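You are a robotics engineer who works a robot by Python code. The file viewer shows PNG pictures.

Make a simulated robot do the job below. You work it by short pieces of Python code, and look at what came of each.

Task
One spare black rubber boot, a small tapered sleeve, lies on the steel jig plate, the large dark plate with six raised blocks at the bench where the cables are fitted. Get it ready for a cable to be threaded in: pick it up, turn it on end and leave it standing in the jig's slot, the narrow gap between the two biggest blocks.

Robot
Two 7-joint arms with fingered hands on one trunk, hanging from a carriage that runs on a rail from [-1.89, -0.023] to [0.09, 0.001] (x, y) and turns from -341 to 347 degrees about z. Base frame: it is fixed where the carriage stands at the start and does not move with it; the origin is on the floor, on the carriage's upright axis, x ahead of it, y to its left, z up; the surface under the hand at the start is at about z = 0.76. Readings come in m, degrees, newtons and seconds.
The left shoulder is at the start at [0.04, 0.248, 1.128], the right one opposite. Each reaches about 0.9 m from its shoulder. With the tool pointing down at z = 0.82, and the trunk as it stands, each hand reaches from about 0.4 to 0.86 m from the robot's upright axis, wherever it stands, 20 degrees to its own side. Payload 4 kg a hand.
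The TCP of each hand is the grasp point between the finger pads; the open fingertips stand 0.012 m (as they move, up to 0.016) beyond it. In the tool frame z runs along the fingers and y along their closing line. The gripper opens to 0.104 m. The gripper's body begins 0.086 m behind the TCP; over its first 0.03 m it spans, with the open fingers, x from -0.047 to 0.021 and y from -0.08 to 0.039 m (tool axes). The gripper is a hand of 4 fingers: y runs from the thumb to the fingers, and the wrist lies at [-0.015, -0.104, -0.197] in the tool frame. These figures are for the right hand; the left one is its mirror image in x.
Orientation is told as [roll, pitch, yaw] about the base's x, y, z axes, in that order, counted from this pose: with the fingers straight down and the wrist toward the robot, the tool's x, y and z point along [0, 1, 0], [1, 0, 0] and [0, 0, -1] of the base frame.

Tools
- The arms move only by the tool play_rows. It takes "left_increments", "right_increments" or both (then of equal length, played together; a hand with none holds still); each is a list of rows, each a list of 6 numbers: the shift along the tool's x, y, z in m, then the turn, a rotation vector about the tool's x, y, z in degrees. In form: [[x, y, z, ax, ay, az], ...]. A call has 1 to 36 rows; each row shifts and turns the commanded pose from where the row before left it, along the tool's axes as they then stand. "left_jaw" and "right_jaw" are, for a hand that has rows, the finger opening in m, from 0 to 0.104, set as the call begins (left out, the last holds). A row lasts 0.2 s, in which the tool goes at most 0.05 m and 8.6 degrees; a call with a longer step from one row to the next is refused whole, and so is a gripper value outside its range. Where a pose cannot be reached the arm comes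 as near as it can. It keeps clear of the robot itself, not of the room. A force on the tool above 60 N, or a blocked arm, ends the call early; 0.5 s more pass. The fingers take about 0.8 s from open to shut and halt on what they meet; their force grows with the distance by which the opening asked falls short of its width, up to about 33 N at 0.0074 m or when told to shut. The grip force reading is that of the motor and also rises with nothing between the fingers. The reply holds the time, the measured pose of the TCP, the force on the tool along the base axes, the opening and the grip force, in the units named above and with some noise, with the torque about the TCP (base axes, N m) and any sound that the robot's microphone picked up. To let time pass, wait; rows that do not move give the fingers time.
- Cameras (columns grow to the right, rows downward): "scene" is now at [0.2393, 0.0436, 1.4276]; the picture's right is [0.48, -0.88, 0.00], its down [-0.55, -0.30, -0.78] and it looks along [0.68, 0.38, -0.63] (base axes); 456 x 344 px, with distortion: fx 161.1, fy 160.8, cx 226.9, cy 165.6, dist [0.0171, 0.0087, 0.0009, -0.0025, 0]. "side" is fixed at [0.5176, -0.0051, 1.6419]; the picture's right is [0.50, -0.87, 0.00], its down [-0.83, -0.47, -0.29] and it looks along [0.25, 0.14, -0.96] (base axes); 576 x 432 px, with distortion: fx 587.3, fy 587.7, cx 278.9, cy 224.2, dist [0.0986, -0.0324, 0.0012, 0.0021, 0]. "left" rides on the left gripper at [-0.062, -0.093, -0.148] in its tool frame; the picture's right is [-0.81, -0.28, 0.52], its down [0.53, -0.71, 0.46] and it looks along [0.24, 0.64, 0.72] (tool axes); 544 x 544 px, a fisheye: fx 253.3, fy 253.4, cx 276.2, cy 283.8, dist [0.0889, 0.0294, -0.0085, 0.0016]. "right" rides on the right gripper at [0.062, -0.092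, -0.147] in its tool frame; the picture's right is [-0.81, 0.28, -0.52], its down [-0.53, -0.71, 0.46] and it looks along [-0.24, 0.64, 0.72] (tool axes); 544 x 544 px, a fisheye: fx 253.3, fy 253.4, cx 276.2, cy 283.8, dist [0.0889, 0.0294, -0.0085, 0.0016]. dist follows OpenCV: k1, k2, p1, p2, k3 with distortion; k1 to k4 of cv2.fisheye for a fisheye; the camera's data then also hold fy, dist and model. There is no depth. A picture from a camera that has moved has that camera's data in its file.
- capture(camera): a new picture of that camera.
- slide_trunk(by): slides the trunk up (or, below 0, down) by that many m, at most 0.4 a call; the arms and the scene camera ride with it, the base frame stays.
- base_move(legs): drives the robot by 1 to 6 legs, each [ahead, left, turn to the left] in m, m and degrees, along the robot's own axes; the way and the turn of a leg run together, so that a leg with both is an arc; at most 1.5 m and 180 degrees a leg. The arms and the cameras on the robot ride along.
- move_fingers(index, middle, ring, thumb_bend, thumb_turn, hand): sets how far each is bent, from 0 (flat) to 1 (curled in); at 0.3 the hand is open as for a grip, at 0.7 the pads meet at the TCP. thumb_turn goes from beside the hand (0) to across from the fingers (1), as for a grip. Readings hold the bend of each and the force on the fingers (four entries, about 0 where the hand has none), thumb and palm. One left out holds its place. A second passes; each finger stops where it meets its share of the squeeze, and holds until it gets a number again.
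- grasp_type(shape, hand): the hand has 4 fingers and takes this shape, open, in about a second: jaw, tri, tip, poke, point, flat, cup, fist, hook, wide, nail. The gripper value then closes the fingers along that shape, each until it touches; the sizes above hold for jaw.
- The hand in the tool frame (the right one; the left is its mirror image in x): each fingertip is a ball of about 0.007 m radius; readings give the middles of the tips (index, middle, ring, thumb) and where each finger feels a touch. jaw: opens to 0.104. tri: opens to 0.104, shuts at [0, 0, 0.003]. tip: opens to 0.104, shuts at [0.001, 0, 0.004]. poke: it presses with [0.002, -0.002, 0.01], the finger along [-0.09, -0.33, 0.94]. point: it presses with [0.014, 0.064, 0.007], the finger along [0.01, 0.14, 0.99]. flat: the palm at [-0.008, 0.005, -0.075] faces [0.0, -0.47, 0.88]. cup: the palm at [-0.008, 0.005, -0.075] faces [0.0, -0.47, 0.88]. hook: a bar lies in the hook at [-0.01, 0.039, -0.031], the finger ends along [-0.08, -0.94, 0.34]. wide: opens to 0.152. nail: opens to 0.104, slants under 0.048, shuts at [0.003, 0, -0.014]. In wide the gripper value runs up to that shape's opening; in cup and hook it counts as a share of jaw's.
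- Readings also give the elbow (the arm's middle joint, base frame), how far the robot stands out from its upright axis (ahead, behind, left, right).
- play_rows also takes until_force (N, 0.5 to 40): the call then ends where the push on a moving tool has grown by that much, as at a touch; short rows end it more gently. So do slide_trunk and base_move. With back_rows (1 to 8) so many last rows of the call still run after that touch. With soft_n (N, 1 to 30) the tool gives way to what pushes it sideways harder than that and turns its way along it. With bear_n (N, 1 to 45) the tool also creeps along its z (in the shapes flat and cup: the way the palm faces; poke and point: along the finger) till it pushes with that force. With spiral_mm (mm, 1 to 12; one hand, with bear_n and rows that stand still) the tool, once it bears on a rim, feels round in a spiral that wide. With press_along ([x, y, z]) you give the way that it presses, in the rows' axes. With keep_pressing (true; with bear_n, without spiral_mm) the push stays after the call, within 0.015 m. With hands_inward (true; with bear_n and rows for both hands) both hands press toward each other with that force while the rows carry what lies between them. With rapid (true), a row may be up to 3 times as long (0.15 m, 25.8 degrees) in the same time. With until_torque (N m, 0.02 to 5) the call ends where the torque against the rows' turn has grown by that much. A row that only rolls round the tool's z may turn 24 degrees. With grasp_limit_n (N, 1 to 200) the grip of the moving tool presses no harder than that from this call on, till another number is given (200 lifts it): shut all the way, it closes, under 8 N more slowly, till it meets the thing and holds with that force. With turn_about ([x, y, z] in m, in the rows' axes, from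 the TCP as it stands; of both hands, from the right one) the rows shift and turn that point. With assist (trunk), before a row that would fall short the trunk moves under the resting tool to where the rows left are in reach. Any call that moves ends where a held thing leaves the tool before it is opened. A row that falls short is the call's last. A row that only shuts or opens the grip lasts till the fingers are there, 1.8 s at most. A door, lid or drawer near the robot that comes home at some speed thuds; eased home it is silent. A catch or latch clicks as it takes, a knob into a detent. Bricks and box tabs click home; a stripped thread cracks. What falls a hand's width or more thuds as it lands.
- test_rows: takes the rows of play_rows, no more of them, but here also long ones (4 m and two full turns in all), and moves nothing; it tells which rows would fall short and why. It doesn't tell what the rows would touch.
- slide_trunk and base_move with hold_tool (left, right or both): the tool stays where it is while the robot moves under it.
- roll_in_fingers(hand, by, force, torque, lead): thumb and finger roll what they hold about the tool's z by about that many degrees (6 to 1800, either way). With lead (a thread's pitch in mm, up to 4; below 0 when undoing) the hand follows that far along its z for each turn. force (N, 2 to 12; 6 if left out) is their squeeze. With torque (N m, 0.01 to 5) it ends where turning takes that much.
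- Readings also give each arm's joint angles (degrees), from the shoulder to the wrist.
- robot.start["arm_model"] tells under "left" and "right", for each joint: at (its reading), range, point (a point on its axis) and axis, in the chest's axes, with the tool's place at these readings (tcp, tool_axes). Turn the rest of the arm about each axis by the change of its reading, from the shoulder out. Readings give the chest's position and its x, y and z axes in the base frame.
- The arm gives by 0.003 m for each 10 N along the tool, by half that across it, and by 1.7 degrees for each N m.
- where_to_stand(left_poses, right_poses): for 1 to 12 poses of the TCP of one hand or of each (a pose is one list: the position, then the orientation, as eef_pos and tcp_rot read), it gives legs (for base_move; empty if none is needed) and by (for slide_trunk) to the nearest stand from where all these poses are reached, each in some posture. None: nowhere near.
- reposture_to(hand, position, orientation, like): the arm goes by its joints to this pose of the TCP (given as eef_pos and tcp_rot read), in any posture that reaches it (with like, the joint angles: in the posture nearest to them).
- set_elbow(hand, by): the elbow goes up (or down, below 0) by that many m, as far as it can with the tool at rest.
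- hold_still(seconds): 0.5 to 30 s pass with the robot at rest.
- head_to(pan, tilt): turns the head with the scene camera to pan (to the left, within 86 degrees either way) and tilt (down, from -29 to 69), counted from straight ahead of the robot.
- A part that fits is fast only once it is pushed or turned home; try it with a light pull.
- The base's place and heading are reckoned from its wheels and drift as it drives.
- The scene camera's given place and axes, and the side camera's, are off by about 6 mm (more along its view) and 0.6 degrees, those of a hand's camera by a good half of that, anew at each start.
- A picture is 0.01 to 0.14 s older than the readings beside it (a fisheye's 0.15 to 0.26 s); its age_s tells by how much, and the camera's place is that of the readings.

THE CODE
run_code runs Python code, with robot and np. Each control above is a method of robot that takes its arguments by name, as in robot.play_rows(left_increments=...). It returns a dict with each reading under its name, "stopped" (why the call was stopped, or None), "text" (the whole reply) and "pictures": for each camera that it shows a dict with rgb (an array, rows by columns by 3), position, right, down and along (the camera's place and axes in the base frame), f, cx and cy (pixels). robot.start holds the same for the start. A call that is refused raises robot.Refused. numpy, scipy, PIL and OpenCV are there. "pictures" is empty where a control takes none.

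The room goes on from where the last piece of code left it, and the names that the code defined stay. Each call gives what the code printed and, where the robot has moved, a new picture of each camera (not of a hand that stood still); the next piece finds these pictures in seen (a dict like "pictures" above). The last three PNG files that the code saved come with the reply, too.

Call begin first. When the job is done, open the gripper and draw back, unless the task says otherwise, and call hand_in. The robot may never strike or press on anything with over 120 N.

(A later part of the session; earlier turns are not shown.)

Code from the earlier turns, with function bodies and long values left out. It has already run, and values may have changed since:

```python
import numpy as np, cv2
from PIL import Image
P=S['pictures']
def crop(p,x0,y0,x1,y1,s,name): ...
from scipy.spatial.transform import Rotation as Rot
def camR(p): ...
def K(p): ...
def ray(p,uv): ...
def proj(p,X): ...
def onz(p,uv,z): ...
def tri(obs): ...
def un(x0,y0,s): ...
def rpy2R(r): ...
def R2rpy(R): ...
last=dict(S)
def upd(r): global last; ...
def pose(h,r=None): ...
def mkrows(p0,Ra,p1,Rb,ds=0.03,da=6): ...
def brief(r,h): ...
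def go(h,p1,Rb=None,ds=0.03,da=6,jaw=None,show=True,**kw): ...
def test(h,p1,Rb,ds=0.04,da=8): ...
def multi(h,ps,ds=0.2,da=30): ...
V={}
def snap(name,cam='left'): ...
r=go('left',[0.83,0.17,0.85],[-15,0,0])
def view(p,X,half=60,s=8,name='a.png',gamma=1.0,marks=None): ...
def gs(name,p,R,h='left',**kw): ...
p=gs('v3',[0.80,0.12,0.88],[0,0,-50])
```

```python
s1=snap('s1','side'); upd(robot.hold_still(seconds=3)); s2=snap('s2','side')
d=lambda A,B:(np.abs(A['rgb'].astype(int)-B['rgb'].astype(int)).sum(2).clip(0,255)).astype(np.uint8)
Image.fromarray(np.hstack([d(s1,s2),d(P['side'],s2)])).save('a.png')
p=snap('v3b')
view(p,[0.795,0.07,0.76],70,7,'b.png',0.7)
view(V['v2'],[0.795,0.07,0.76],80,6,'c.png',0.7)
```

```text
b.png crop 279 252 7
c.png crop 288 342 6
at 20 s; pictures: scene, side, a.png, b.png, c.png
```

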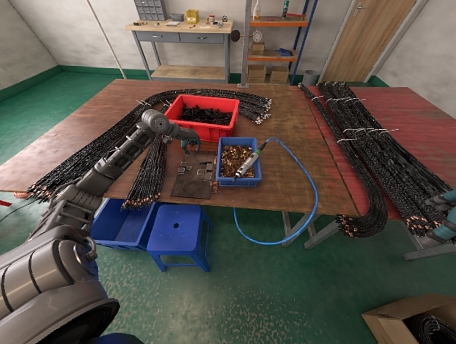

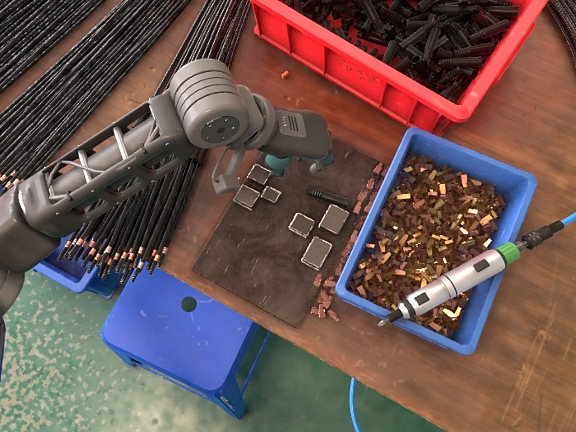

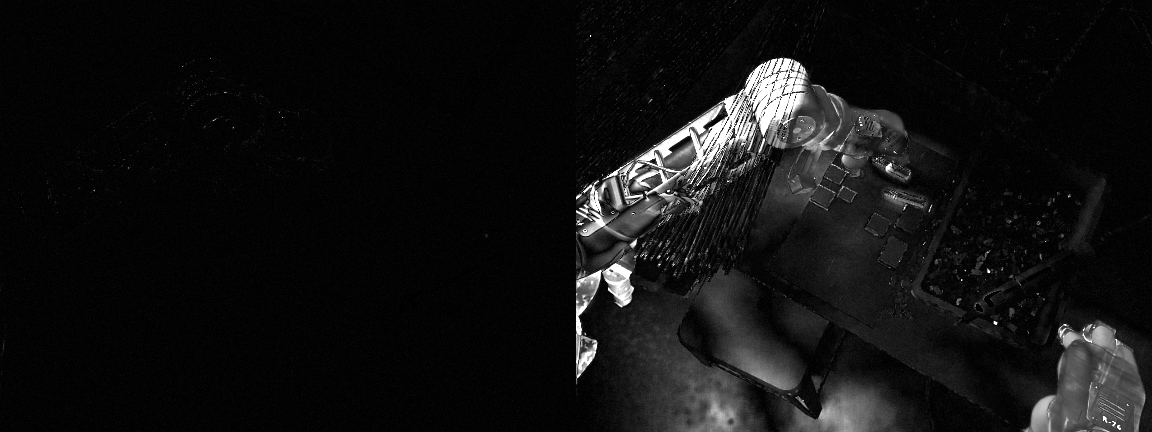

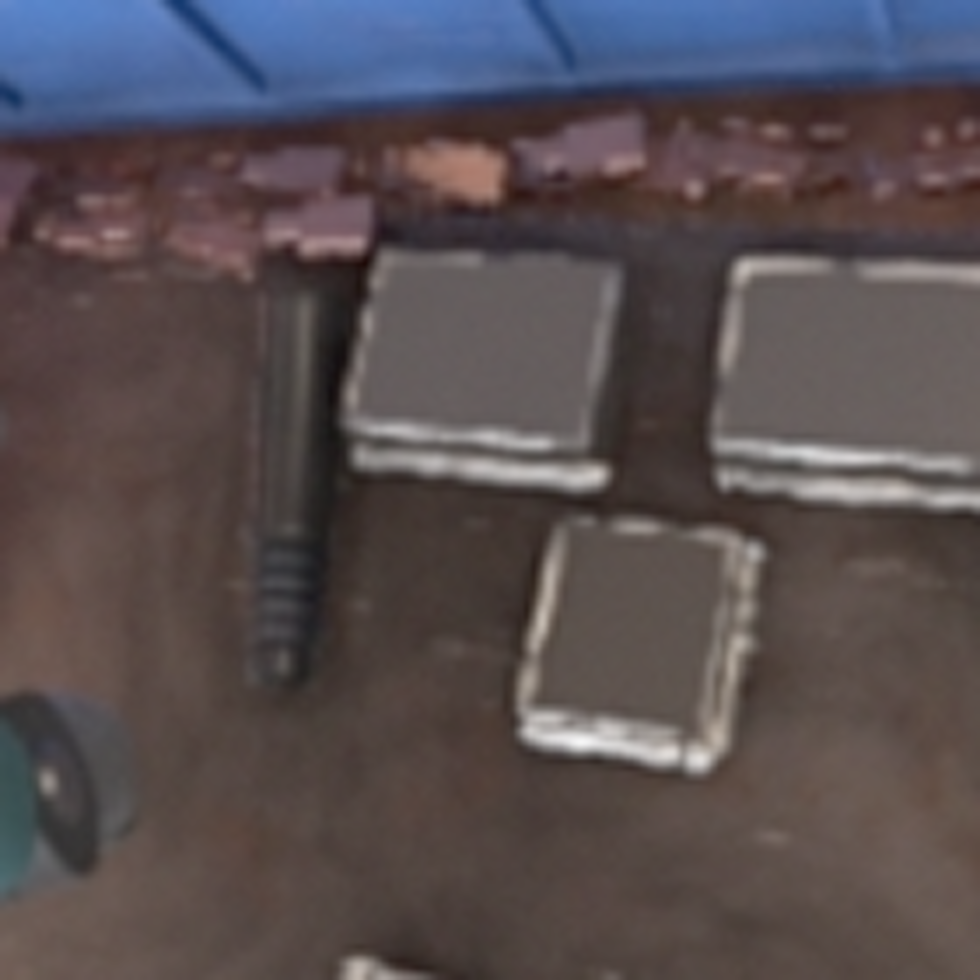

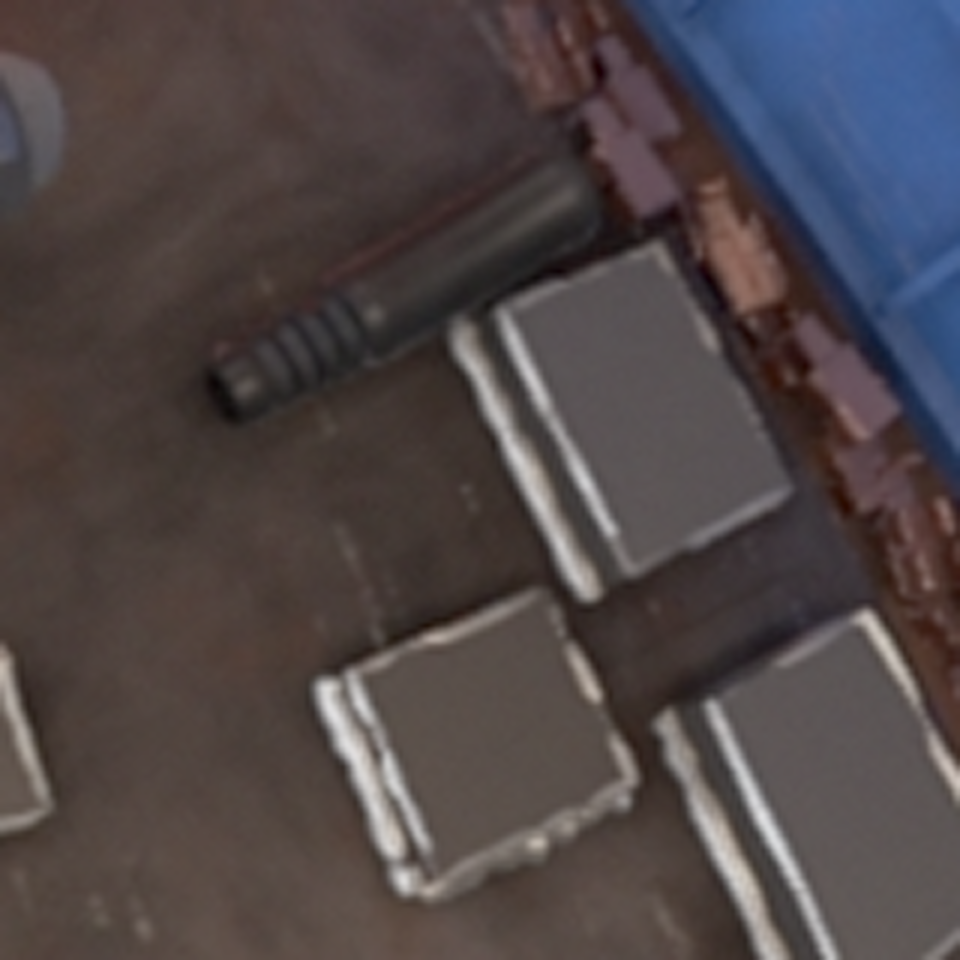

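```python
p=gs('v4',[0.78,0.10,0.87],[30,0,-100])
view(p,[0.785,0.07,0.76],80,6,'a.png',0.7)
p=gs('v5',[0.775,0.085,0.845],[45,0,-130])
view(p,[0.785,0.07,0.76],80,6,'b.png',0.7)
```

```text
t 22.7 stopped None left pos [0.7803, 0.1008, 0.869] rot [30.0, 0.1, -100.2] F [0.7, 0.6, 0.3] w 0.0286 ff 0.0
   elbow [0.4234, 0.3863, 0.9442] [-14.7, 53.1, 30.8, 106.2, 81.2, -69.8, -75.9]
a.png crop 273 236 6
t 25.0 stopped None left pos [0.7752, 0.0843, 0.847] rot [45.2, -0.3, -130.1] F [0.4, -0.7, 0.0] w 0.0286 ff 0.0
   elbow [0.4193, 0.3698, 0.9215] [-10.7, 48.2, 29.3, 96.0, 98.0, -77.2, -120.2]
b.png crop 279 246 6
at 26 s; pictures: scene, left, side, a.png, b.png
```

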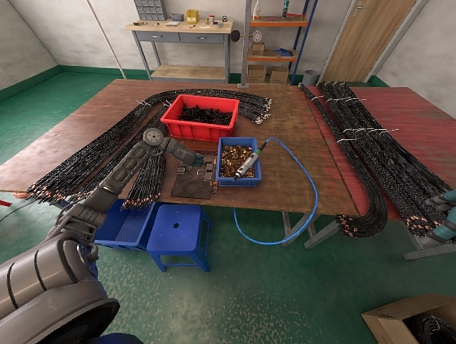

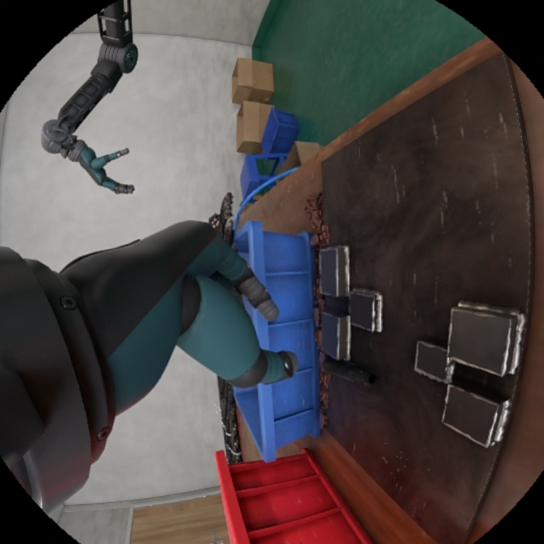

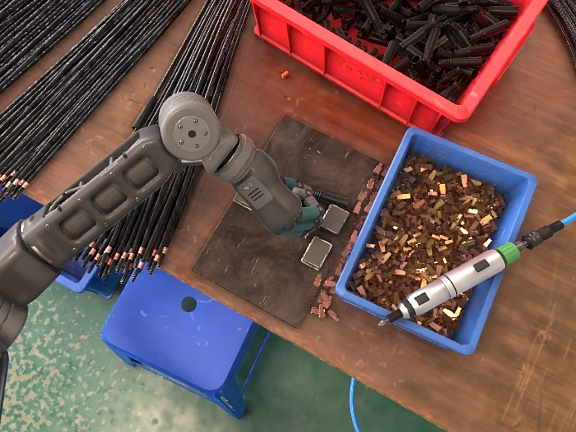

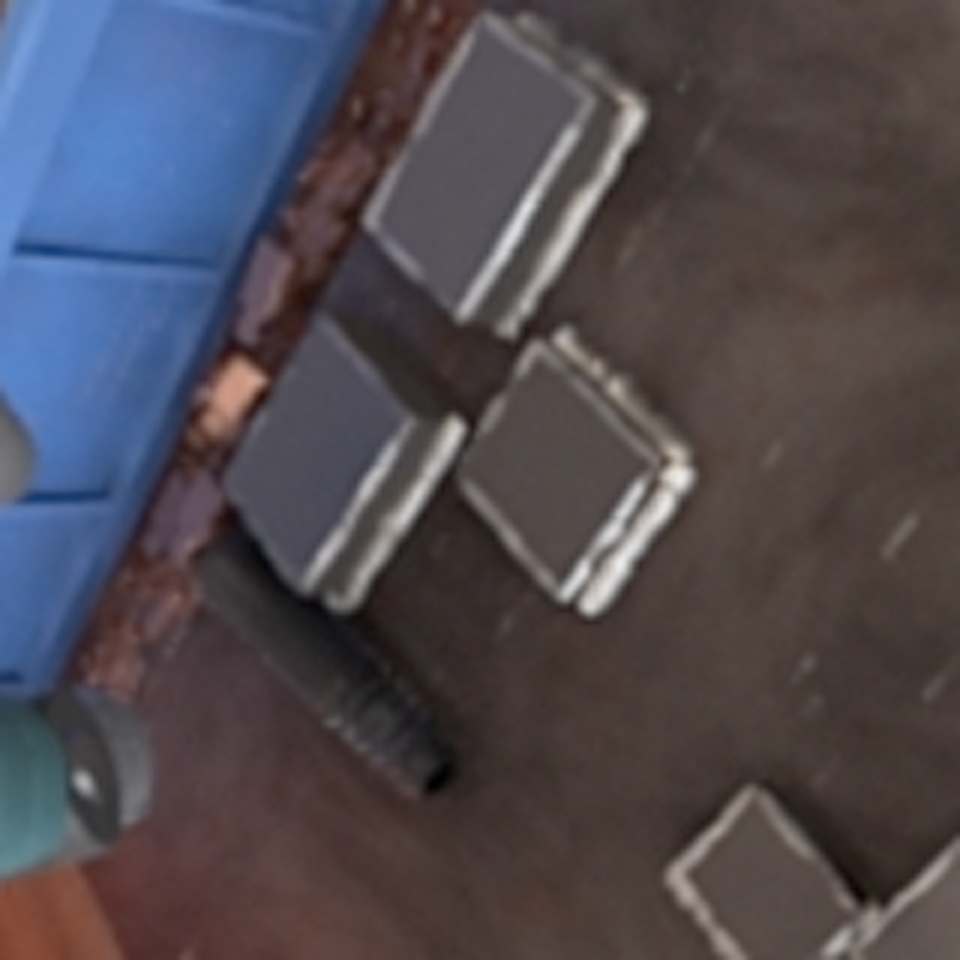

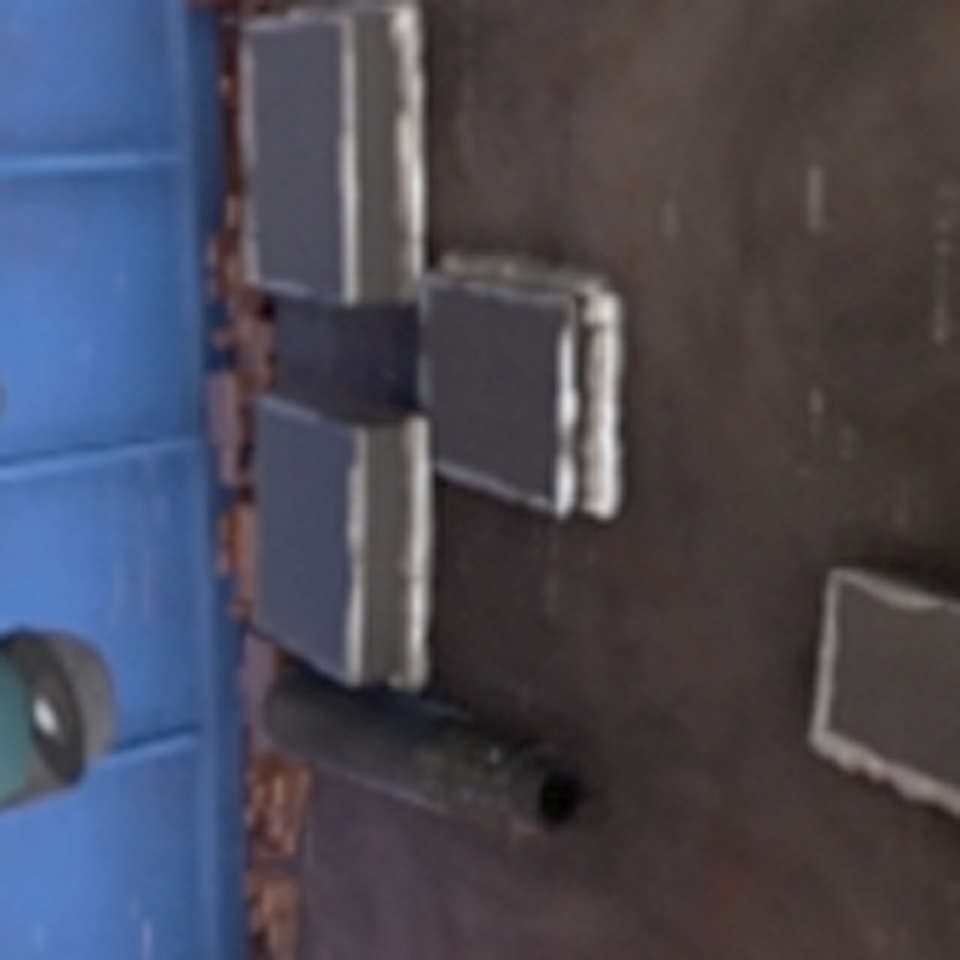

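```python
from scipy.optimize import least_squares
OBS={
'v1':(un(308,282,6),dict(B1fL=(570,300),B1fR=(732,208),B1nR=(885,425),B1nL=(716,524),B2fL=(797,627),B3fL=(455,641),B3fR=(637,541),B3nR=(738,697),B3nL=(548,785))),
'v2':(un(288,342,6),dict(B1fL=(494,308),B1fR=(661,239),B1nR=(794,491),B1nL=(628,579),B2fL=(702,701),B2fR=(868,606),B3fL=(345,672),B3fR=(546,586),B3nR=(638,778),B3nL=(432,866),thin=(222,395),thick=(575,188))),
'v3b':(un(279,252,7),dict(B1fL=(342,433),B1fR=(378,248),B1nR=(622,260),B1nL=(590,452),B2fL=(712,452),B2fR=(735,256),B3fR=(560,518),B3nR=(742,535),B3fL=(520,715),B3nL=(700,738),thin=(278,675),thick=(297,270))),
'v4':(un(273,236,6),dict(B1fL=(305,594),B1fR=(222,484),B1nR=(325,315),B1nL=(420,420),B2fL=(464,325),B2fR=(362,220),B2nR=(485,12),B2nL=(597,97),B3fL=(567,603),B3fR=(456,478),B3nR=(538,340),B3nL=(662,465),thin=(438,778),thick=(222,562))),
'v5':(un(279,246,6),dict(B1fL=(358,686),B1fR=(250,630),B1nR=(257,396),B1nL=(365,425),B2fL=(356,303),B2fR=(247,282),B2nR=(241,20),B2nL=(353,12),B3fL=(570,519),B3fR=(428,468),B3nR=(420,272),B3nL=(574,293),thin=(560,797),thick=(285,712)))}
def corr(p,he,dv=None):
    q=dict(p);C=camR(p);pos=np.array(p['position'])+C@he[:3];C2=C@Rot.from_rotvec(he[3:6]).as_matrix()
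    if dv is not None:
        pos=pos+dv[:3];C2=Rot.from_rotvec(dv[3:6]).as_matrix()@C2
    q['position']=pos;q['right'],q['down'],q['along']=C2.T;return q
def BA():
    names=sorted({k for v in OBS.values() for k in v[1]});vs=list(OBS)
    X0=[]
    for n in names:
        X,e=tri([(V[v],OBS[v][0](*OBS[v][1][n])) for v in vs if n in OBS[v][1]]);X0.append(X)
    def res(x):
        he=x[:6];dv=x[6:6+6*len(vs)].reshape(-1,6);X=x[6+6*len(vs):].reshape(-1,3);out=[he[:3]/0.004,he[3:]/0.007,(dv[:,:3]/0.0004).ravel(),(dv[:,3:]/0.0012).ravel()]
        for i,v in enumerate(vs):
            q=corr(V[v],he,dv[i]);f,o=OBS[v]
            ids=[names.index(n) for n in o]
            out.append(((proj(q,X[ids])-np.array([f(*o[n]) for n in o]))/0.6).ravel())
        return np.concatenate(out)
    s=least_squares(res,np.r_[np.zeros(6+6*len(vs)),np.ravel(X0)],loss='soft_l1',x_scale=0.001)
    cov=np.linalg.inv(s.jac.T@s.jac);sd=np.sqrt(np.diag(cov))
    print('rms',np.sqrt(np.mean(s.fun**2)),'he',s.x[:3],np.degrees(s.x[3:6]),'sd',sd[:3],np.degrees(sd[3:6]))
    X=s.x[6+6*len(vs):].reshape(-1,3)
    for n,x,x0,e in zip(names,X,X0,sd[6+6*len(vs):].reshape(-1,3)):print(n,x,'raw',x0,'sd',e)
    return s.x[:6],dict(zip(names,X))
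HE,PT=BA()
```

```text
rms 0.7217898078518724 he [ 0.0006 -0.0004 -0.0005] [0.0994 0.0519 0.0827] sd [0.0012 0.0014 0.0019] [0.3207 0.2473 0.3599]
B1fL [0.8149 0.0671 0.7798] raw [0.814  0.0694 0.7825] sd [0.0008 0.0019 0.0022]
B1fR [0.816  0.0358 0.7811] raw [0.8154 0.0381 0.7834] sd [0.0008 0.0023 0.0022]
B1nL [0.7737 0.0664 0.7796] raw [0.7736 0.0683 0.7821] sd [0.0006 0.0017 0.0021]
B1nR [0.7748 0.0354 0.7803] raw [0.7748 0.0376 0.7826] sd [0.0006 0.0021 0.0022]
B2fL [0.7555 0.0643 0.7804] raw [0.7556 0.0663 0.7829] sd [0.0007 0.0017 0.0021]
B2fR [0.7562 0.0338 0.7816] raw [0.7565 0.036  0.7839] sd [0.0008 0.0021 0.0022]
B2nL [0.7127 0.0633 0.7804] raw [0.7136 0.0633 0.7816] sd [0.0012 0.0023 0.0025]
B2nR [0.7128 0.0365 0.7839] raw [0.7138 0.0366 0.7851] sd [0.0013 0.0026 0.0025]
B3fL [0.7769 0.1072 0.7751] raw [0.7766 0.1087 0.7778] sd [0.0006 0.0012 0.0021]
B3fR [0.7777 0.0764 0.7756] raw [0.7775 0.0782 0.7781] sd [0.0006 0.0016 0.0022]
B3nL [0.7507 0.105  0.7737] raw [0.7507 0.1062 0.776 ] sd [0.0007 0.0012 0.0022]
B3nR [0.7501 0.0755 0.7766] raw [0.7502 0.0771 0.7789] sd [0.0007 0.0015 0.0022]
thick [0.8294 0.0427 0.7778] raw [0.83   0.043  0.7786] sd [0.0014 0.0027 0.0026]
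thin [0.8168 0.1082 0.7742] raw [0.8161 0.1097 0.7768] sd [0.001  0.0014 0.0022]
at 26 s; pictures: none, as the robot has not moved
```

```python
for v,(f,o) in OBS.items():
    q=corr(V[v],HE)
    print(v,{n:np.round(proj(q,PT[n])[0]-f(*o[n]),1).tolist() for n in o})
    pp,RR=V[v]['left_pose'];print('   cam in tool',RR.T@(V[v]['position']-pp),RR.T@V[v]['along'])
p=V['v4'];pp,RR=p['left_pose']
tips=np.array(last['left_fingertips'])[[0,3]]@RR.T+pp
print(last['left_fingertips'])
q=corr(p,HE)
ms=[t+0.007*(np.cos(a)*q['right']+np.sin(a)*q['down']) for t in tips for a in np.linspace(0,6.28,16)]+list(tips)
view(q,pp,60,8,'a.png',0.7,marks=ms)
```

```text
v1 {'B1fL': [-0.3, 0.0], 'B1fR': [-0.1, -0.0], 'B1nR': [-0.1, -0.3], 'B1nL': [-0.4, 0.1], 'B2fL': [-0.6, -0.0], 'B3fL': [0.0, -1.1], 'B3fR': [-0.1, -0.2], 'B3nR': [0.3, 0.8], 'B3nL': [0.4, 1.4]}
   cam in tool [-0.0618 -0.0935 -0.1489] [0.2456 0.6446 0.7239]
v2 {'B1fL': [-0.1, 0.3], 'B1fR': [-0.2, 0.0], 'B1nR': [-0.2, 0.1], 'B1nL': [-0.2, 0.3], 'B2fL': [-0.1, 0.3], 'B2fR': [0.2, 0.0], 'B3fL': [-0.2, 0.2], 'B3fR': [-0.9, 0.1], 'B3nR': [-0.0, 0.3], 'B3nL': [0.1, 0.5], 'thin': [0.2, -0.4], 'thick': [-0.2, -0.6]}
   cam in tool [-0.062  -0.0923 -0.1499] [0.2463 0.6442 0.7241]
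v3b {'B1fL': [0.2, -1.4], 'B1fR': [0.2, -0.3], 'B1nR': [-0.2, 0.0], 'B1nL': [0.1, -0.7], 'B2fL': [-0.1, -0.9], 'B2fR': [0.4, -0.3], 'B3fR': [-0.2, -0.3], 'B3nR': [-0.5, -0.6], 'B3fL': [-0.1, -0.2], 'B3nL': [-0.2, -0.7], 'thin': [0.2, 0.1], 'thick': [1.1, 2.4]}
   cam in tool [-0.0621 -0.093  -0.1479] [0.2436 0.644  0.7252]
v4 {'B1fL': [0.4, 0.6], 'B1fR': [-0.0, 0.3], 'B1nR': [0.2, -0.2], 'B1nL': [0.4, -0.2], 'B2fL': [0.8, -0.2], 'B2fR': [0.6, 0.5], 'B2nR': [0.4, 0.1], 'B2nL': [0.9, -0.1], 'B3fL': [0.6, 0.4], 'B3fR': [0.6, -0.1], 'B3nR': [0.4, 0.2], 'B3nL': [0.4, 0.4], 'thin': [0.8, 0.4], 'thick': [-0.4, -0.1]}
   cam in tool [-0.0623 -0.0913 -0.147 ] [0.2461 0.6452 0.7233]
v5 {'B1fL': [-0.3, 0.0], 'B1fR': [-0.1, -0.2], 'B1nR': [-0.2, -0.2], 'B1nL': [-0.3, 0.4], 'B2fL': [-0.4, 0.3], 'B2fR': [-0.3, 0.3], 'B2nR': [-0.2, 0.2], 'B2nL': [-0.5, 0.5], 'B3fL': [-0.4, -1.0], 'B3fR': [-0.6, -0.5], 'B3nR': [-0.1, 0.7], 'B3nL': [-0.0, 2.6], 'thin': [-0.5, -0.0], 'thick': [-0.1, -0.1]}
   cam in tool [-0.0634 -0.0925 -0.1484] [0.2431 0.6458 0.7239]
[[0.0, 0.0211, 0.004], [0.009, -0.0043, -0.0465], [0.0244, -0.0073, -0.0545], [-0.0003, -0.0223, 0.0027]]
a.png crop 217 273 8
at 26 s; pictures: a.png
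```

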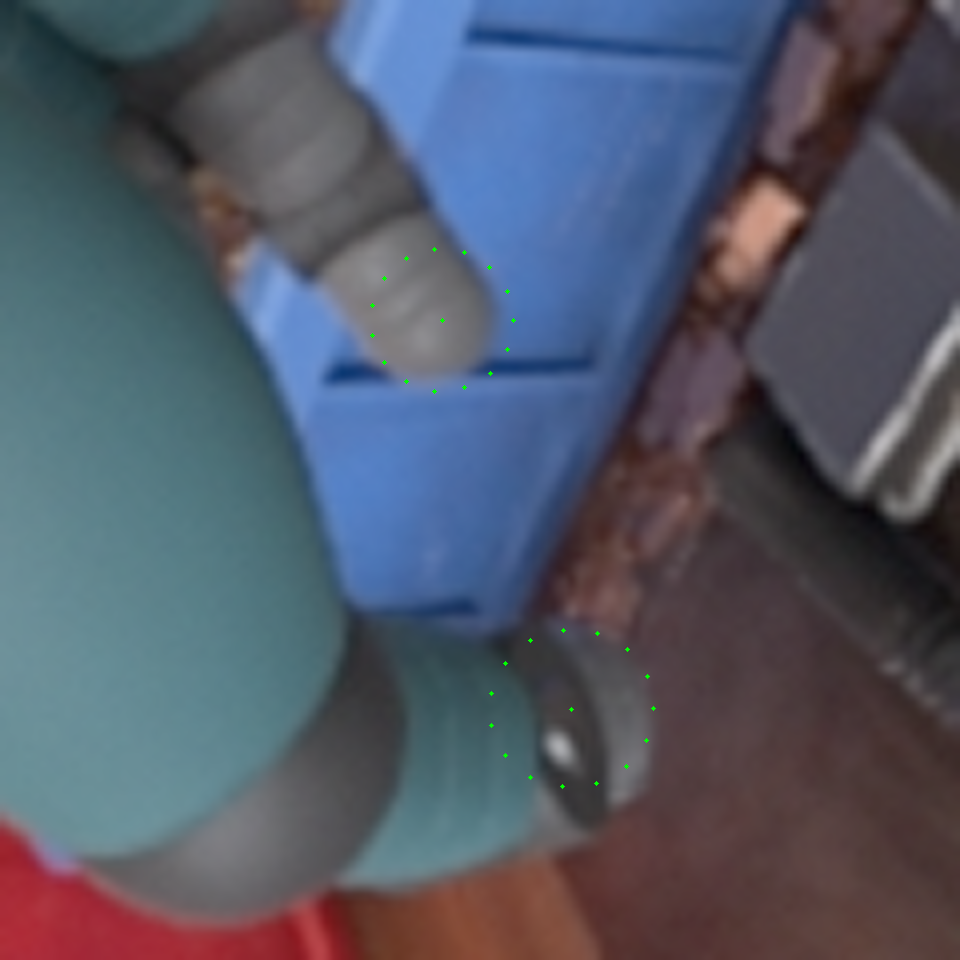

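```python
r=go('left',[0.79,0.11,0.90],[20,0,-80])
r=go('left',[0.85,0.13,0.88],[-35,0,11])
p=gs('v6',[0.865,0.115,0.805],[-35,0,11])
Image.fromarray(p['rgb']).save('a.png')
view(corr(p,HE),[0.815,0.07,0.775],80,6,'b.png',0.7,marks=list(PT.values()))
```

```text
t 27.9 stopped None left pos [0.7899, 0.1117, 0.8979] rot [20.0, -0.1, -80.0] F [0.2, 1.0, -0.2] w 0.0286 ff 0.1
t 32.0 stopped None left pos [0.8498, 0.1305, 0.8805] rot [-35.1, -0.3, 11.2] F [0.3, 0.3, 0.0] w 0.0286 ff 0.1
t 33.2 stopped None left pos [0.8632, 0.1116, 0.8066] rot [-34.9, 0.0, 10.7] F [-0.5, -0.2, 0.2] w 0.0286 ff 0.0
   elbow [0.4129, 0.3111, 0.8749] [-2.2, 36.0, 27.9, 95.5, 40.5, -59.9, 41.5]
b.png crop 258 326 6
at 34 s; pictures: scene, left, side, a.png, b.png
```

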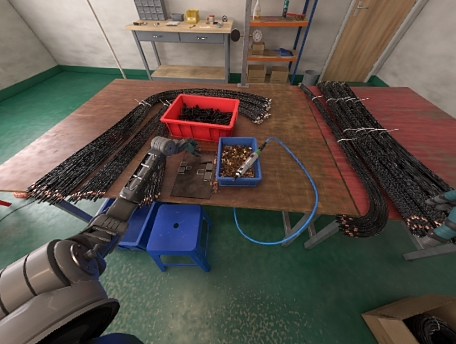

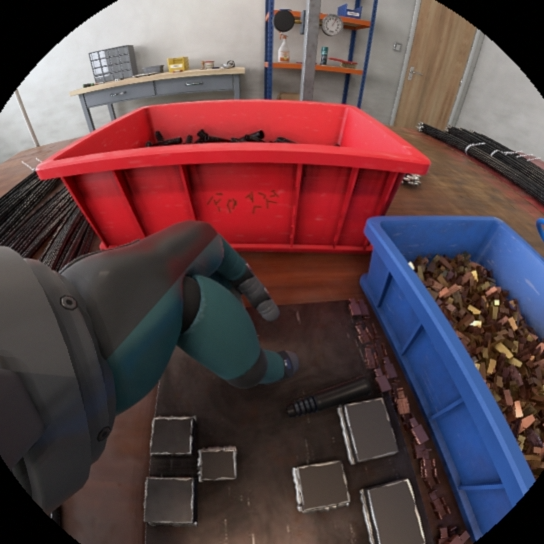

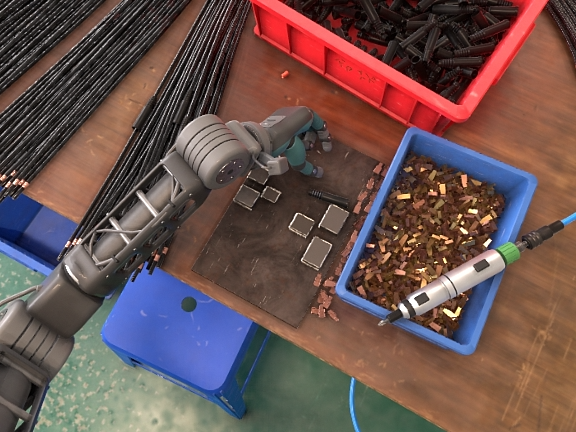

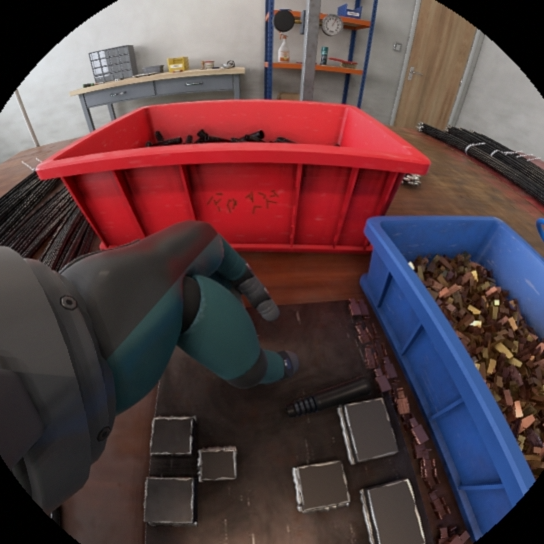

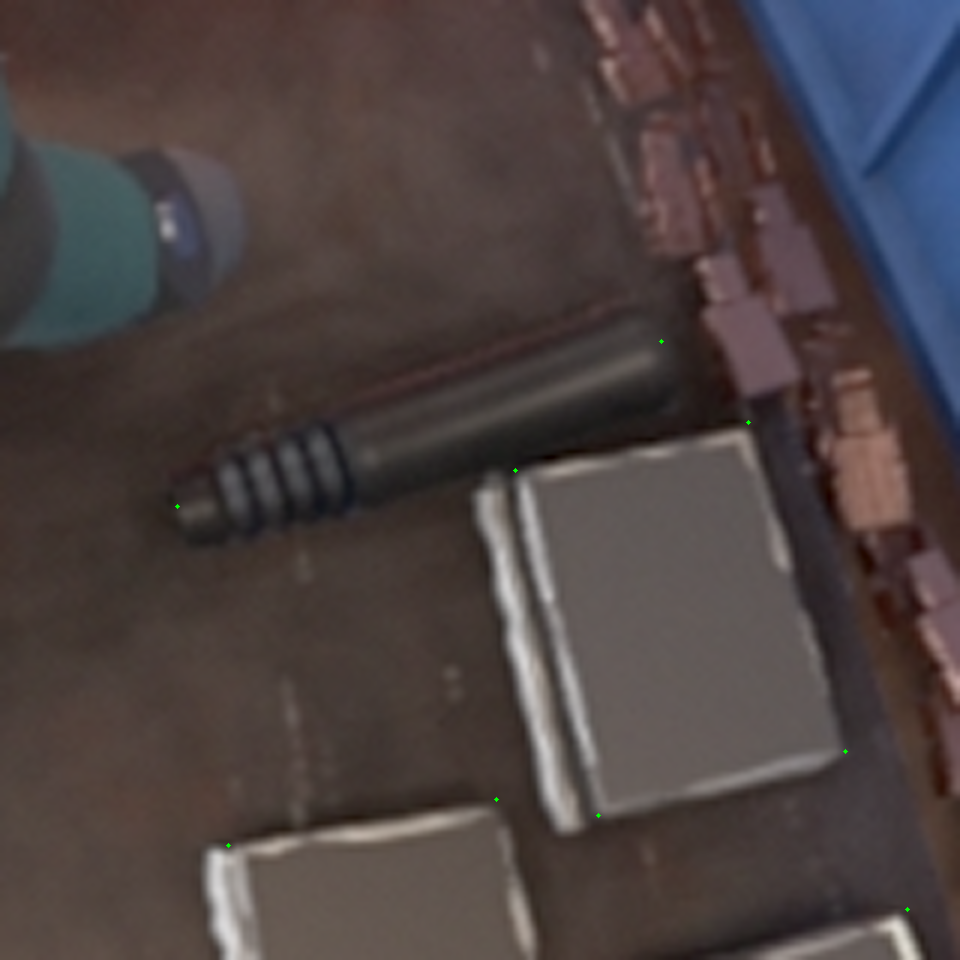

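```python
OBS['v6']=(un(258,326,6),dict(B1fL=(513,474),B1fR=(748,427),B1nR=(845,753),B1nL=(598,818),B2fR=(905,915),B3fL=(228,852),B3fR=(497,804),thin=(178,517),thick=(662,358)))
r=upd(robot.set_elbow(hand='left',by=0.08));print(r['left_elbow'],r['left_joint angles'],r['stopped'])
r=go('left',[0.868,0.115,0.795],[-35,0,11],ds=0.01)
r=go('left',[0.868,0.115,0.765],[-35,0,11],ds=0.0012,until_force=2.0)
print(r['text'])
p=snap('touch')
```

```text
[0.4325, 0.3898, 0.9538] [-14.6, 56.2, 18.4, 95.5, 49.7, -45.3, 59.6] None
t 35.9 stopped None left pos [0.8705, 0.1192, 0.7947] rot [-34.8, -0.1, 10.7] F [0.3, -0.4, 0.1] w 0.0286 ff 0.1
t 39.4 stopped stopped in row 15 (left hand): the force on the tool changed by as much as was asked; the commanded pose now lies on the row's line, as far along as the tool got left pos [0.8685, 0.1144, 0.7807] rot [-35.3, 0.0, 10.8] F [-0.9, 1.3, -0.2] w 0.03 ff 0.0
clock: 39.4
left_eef_pos: [0.8685, 0.1144, 0.7807]
left_tcp_rot: [-35.3, 0.0, 10.8]
left_ft_force: [-0.9, 1.3, -0.2]
left_ft_torque: [0.02, 0.01, -0.01]
left_gripper_width: 0.03
left_finger_force: 0.0
left_shape: tip
left_bend: [0.58, 0.93, 0.95, 0.58, 1.0]
left_finger forces: [0.1, 0.0, 0.1, 0.0, 0.7, 0.0]
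left_fingertips: [[0.0, 0.0214, 0.0034], [0.009, -0.0043, -0.0465], [0.0244, -0.0073, -0.0545], [-0.0003, -0.0223, 0.0027]]
left_touch: [-, -, -, [0.0048, -0.0245, 0.0126]]
left_joint angles: [-12.9, 54.5, 15.6, 92.0, 49.7, -42.0, 57.4]
left_elbow: [0.4326, 0.3834, 0.9429]
right_eef_pos: [0.457, -0.5119, 1.0699]
right_tcp_rot: [-0.1, 0.1, -39.2]
right_ft_force: [0.2, -0.2, 0.1]
right_ft_torque: [-0.02, 0.01, 0.03]
right_gripper_width: 0.1037
right_finger_force: 0.1
right_shape: jaw
right_bend: [0.3, 0.3, 0.3, 0.3, 0.97]
right_finger forces: [0.1, 0.0, 0.0, 0.0, 0.2, 0.0]
right_fingertips: [[0.0059, 0.0584, 0.0029], [-0.0114, 0.0592, 0.0044], [-0.0281, 0.0586, -0.0006], [0.0003, -0.0587, 0.002]]
right_joint angles: [88.3, 39.1, -66.6, 96.4, -119.2, 90.1, -128.9]
right_elbow: [0.0508, -0.5318, 1.1303]
left joints allow a turn about the tool's z of: [20.0, -140.0]
trunk travel left (down, up): [-0.25, 0.513]
robot x, y, heading: [0.0852, 0.0018, -39.0]
stands out: [0.692, 0.094, 0.668, 0.51]
chest position: [0.0818, 0.0011, 1.1273]
chest axes: [[0.7744, -0.6327, 0.0], [0.6327, 0.7744, 0.0], [0.0, 0.0, 1.0]]
head pan, tilt: [44.9, 49.9]
stopped in row 15 (left hand): the force on the tool changed by as much as was asked; the commanded pose now lies on the row's line, as far along as the tool got
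at 39 s; pictures: scene, left, side
```

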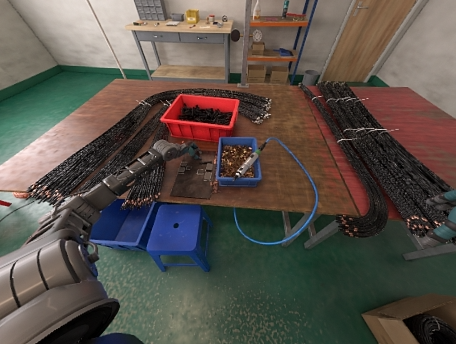

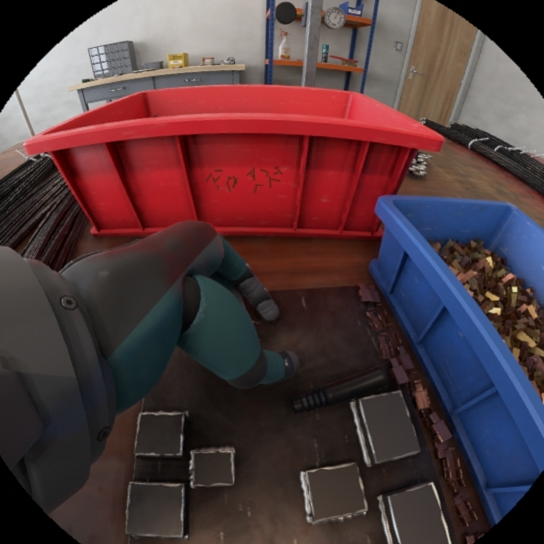

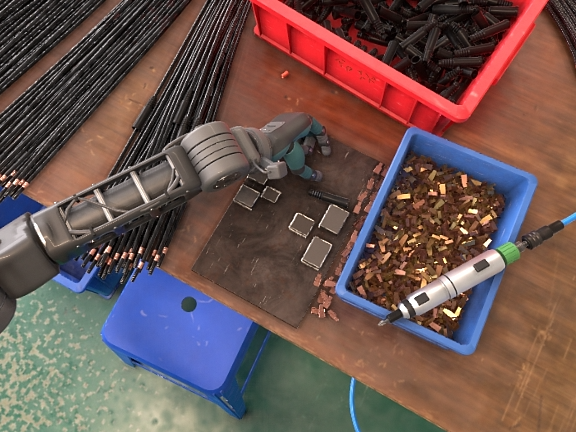

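```python
r=go('left',[0.868,0.115,0.805],[-35,0,11],ds=0.01)
HE,PT=BA()
view(corr(V['touch'],HE),[0.822,0.07,0.775],65,8,'a.png',0.55,marks=list(PT.values()))
```

```text
t 40.5 stopped None left pos [0.8694, 0.1166, 0.8026] rot [-34.8, 0.1, 11.3] F [-0.8, 0.1, 0.2] w 0.0296 ff 0.1
rms 0.7264354441350284 he [ 0.0009 -0.0009 -0.0002] [0.0651 0.0737 0.215 ] sd [0.0011 0.0012 0.0015] [0.2807 0.2207 0.3541]
B1fL [0.815  0.0669 0.7793] raw [0.8139 0.0695 0.7826] sd [0.0007 0.0014 0.0018]
B1fR [0.8159 0.0354 0.7806] raw [0.8151 0.0383 0.7837] sd [0.0008 0.0017 0.0019]
B1nL [0.7738 0.0659 0.7789] raw [0.7735 0.0683 0.7822] sd [0.0005 0.0013 0.0018]
B1nR [0.7748 0.0348 0.7795] raw [0.7747 0.0376 0.7827] sd [0.0006 0.0016 0.0018]
B2fL [0.7554 0.064  0.7798] raw [0.7556 0.0663 0.7829] sd [0.0006 0.0013 0.0018]
B2fR [0.756  0.0336 0.7811] raw [0.7562 0.0363 0.7843] sd [0.0007 0.0016 0.0018]
B2nL [0.7126 0.063  0.7798] raw [0.7136 0.0633 0.7816] sd [0.001  0.0022 0.0023]
B2nR [0.7127 0.0362 0.7833] raw [0.7138 0.0366 0.7851] sd [0.001  0.0024 0.0023]
B3fL [0.7769 0.107  0.7747] raw [0.7764 0.1086 0.7779] sd [0.0005 0.0009 0.0017]
B3fR [0.7777 0.0761 0.7749] raw [0.7774 0.0782 0.7782] sd [0.0005 0.0012 0.0018]
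B3nL [0.7507 0.1048 0.7731] raw [0.7507 0.1062 0.776 ] sd [0.0006 0.001  0.0019]
B3nR [0.75   0.0752 0.776 ] raw [0.7502 0.0771 0.7789] sd [0.0006 0.0012 0.0018]
thick [0.8287 0.0428 0.7776] raw [0.8285 0.0445 0.78  ] sd [0.001  0.0017 0.002 ]
thin [0.8166 0.1081 0.7739] raw [0.8156 0.1097 0.7771] sd [0.0007 0.0009 0.0017]
a.png crop 283 325 8
at 41 s; pictures: scene, left, side, a.png
```

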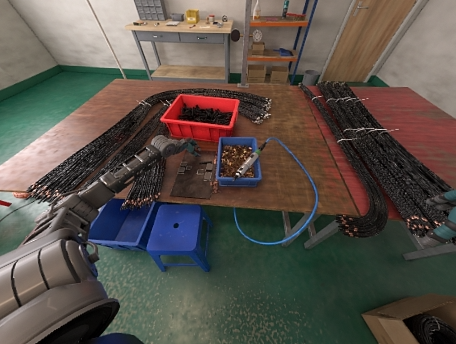

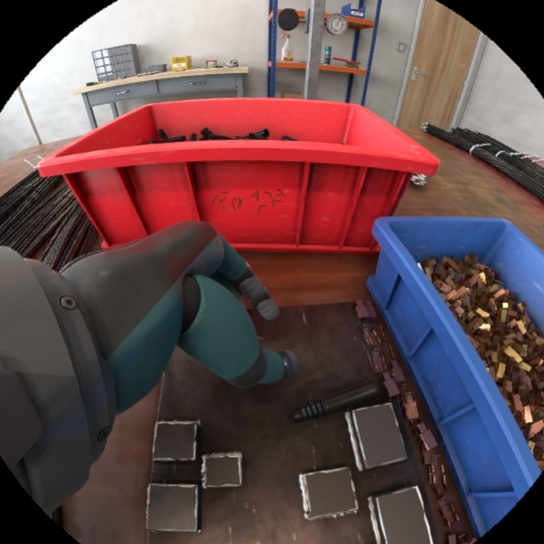

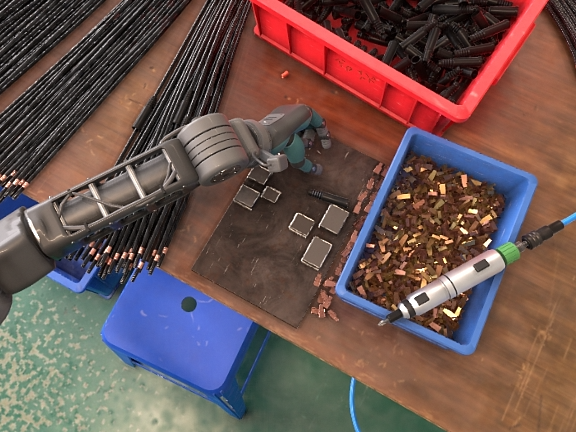

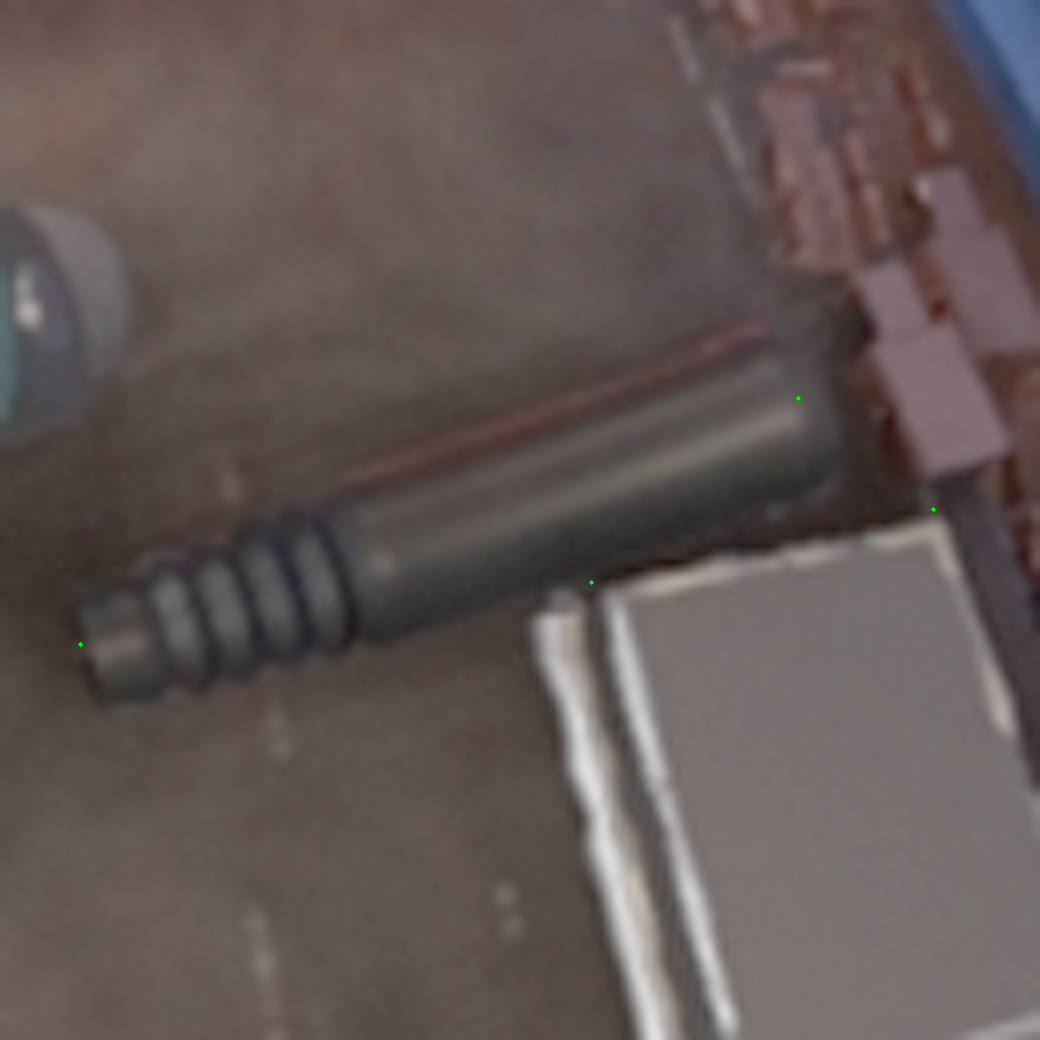

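```python
def meas(h='left',n=3):
    ps=[];Rs=[]
    for i in range(n):
        r=upd(robot.hold_still(seconds=0.5));p,R=pose(h);ps.append(p);Rs.append(R)
    p=np.mean(ps,0);R=Rot.from_matrix(np.array(Rs)).mean().as_matrix()
    last[h+'_eef_pos']=list(p);last[h+'_tcp_rot']=list(R2rpy(R))
    return p,R
def goto(p1,Rb,h='left',tol=0.0005,it=3,**kw):
    Rb=np.array(Rb,float)
    if Rb.shape==(3,):Rb=rpy2R(Rb)
    for i in range(it):
        r=go(h,p1,Rb,show=False,**kw)
        if r['stopped']: print('STOP',r['stopped']);break
        p,R=meas(h,2);ea=np.degrees(Rot.from_matrix(R.T@Rb).magnitude())
        if np.linalg.norm(p-p1)<tol and ea<0.4:break
    print('at',np.array(last[h+'_eef_pos']),np.array(last[h+'_tcp_rot']),'F',last.get(h+'_mean force'),'elbow',last[h+'_elbow'],'w',last[h+'_gripper_width'])
meas()
Rp=rpy2R([-35,3,10.5])
ax=(PT['thin']-PT['thick']);ax[2]=0;ax/=np.linalg.norm(ax)
gp=PT['thick']+0.0435*ax;gp[2]=0.7775
tcp_pick=gp-Rp@np.array([0,-0.0004,0.0035]);print(gp,tcp_pick)
goto(tcp_pick+[0,0,0.02],Rp,ds=0.015)
p=snap('v7')
view(corr(p,HE),[0.822,0.07,0.780],70,7,'a.png',0.6,marks=list(PT.values()))
```

```text
[0.8208 0.0856 0.7775] [0.8209 0.0877 0.7803]
at [0.8236 0.0889 0.8007] [-35.    3.2  10.4] F [0.0, 0.3, -0.13] elbow [0.4101, 0.3922, 0.9405] w 0.0296
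a.png crop 226 274 7
at 47 s; pictures: scene, left, side, a.png
```

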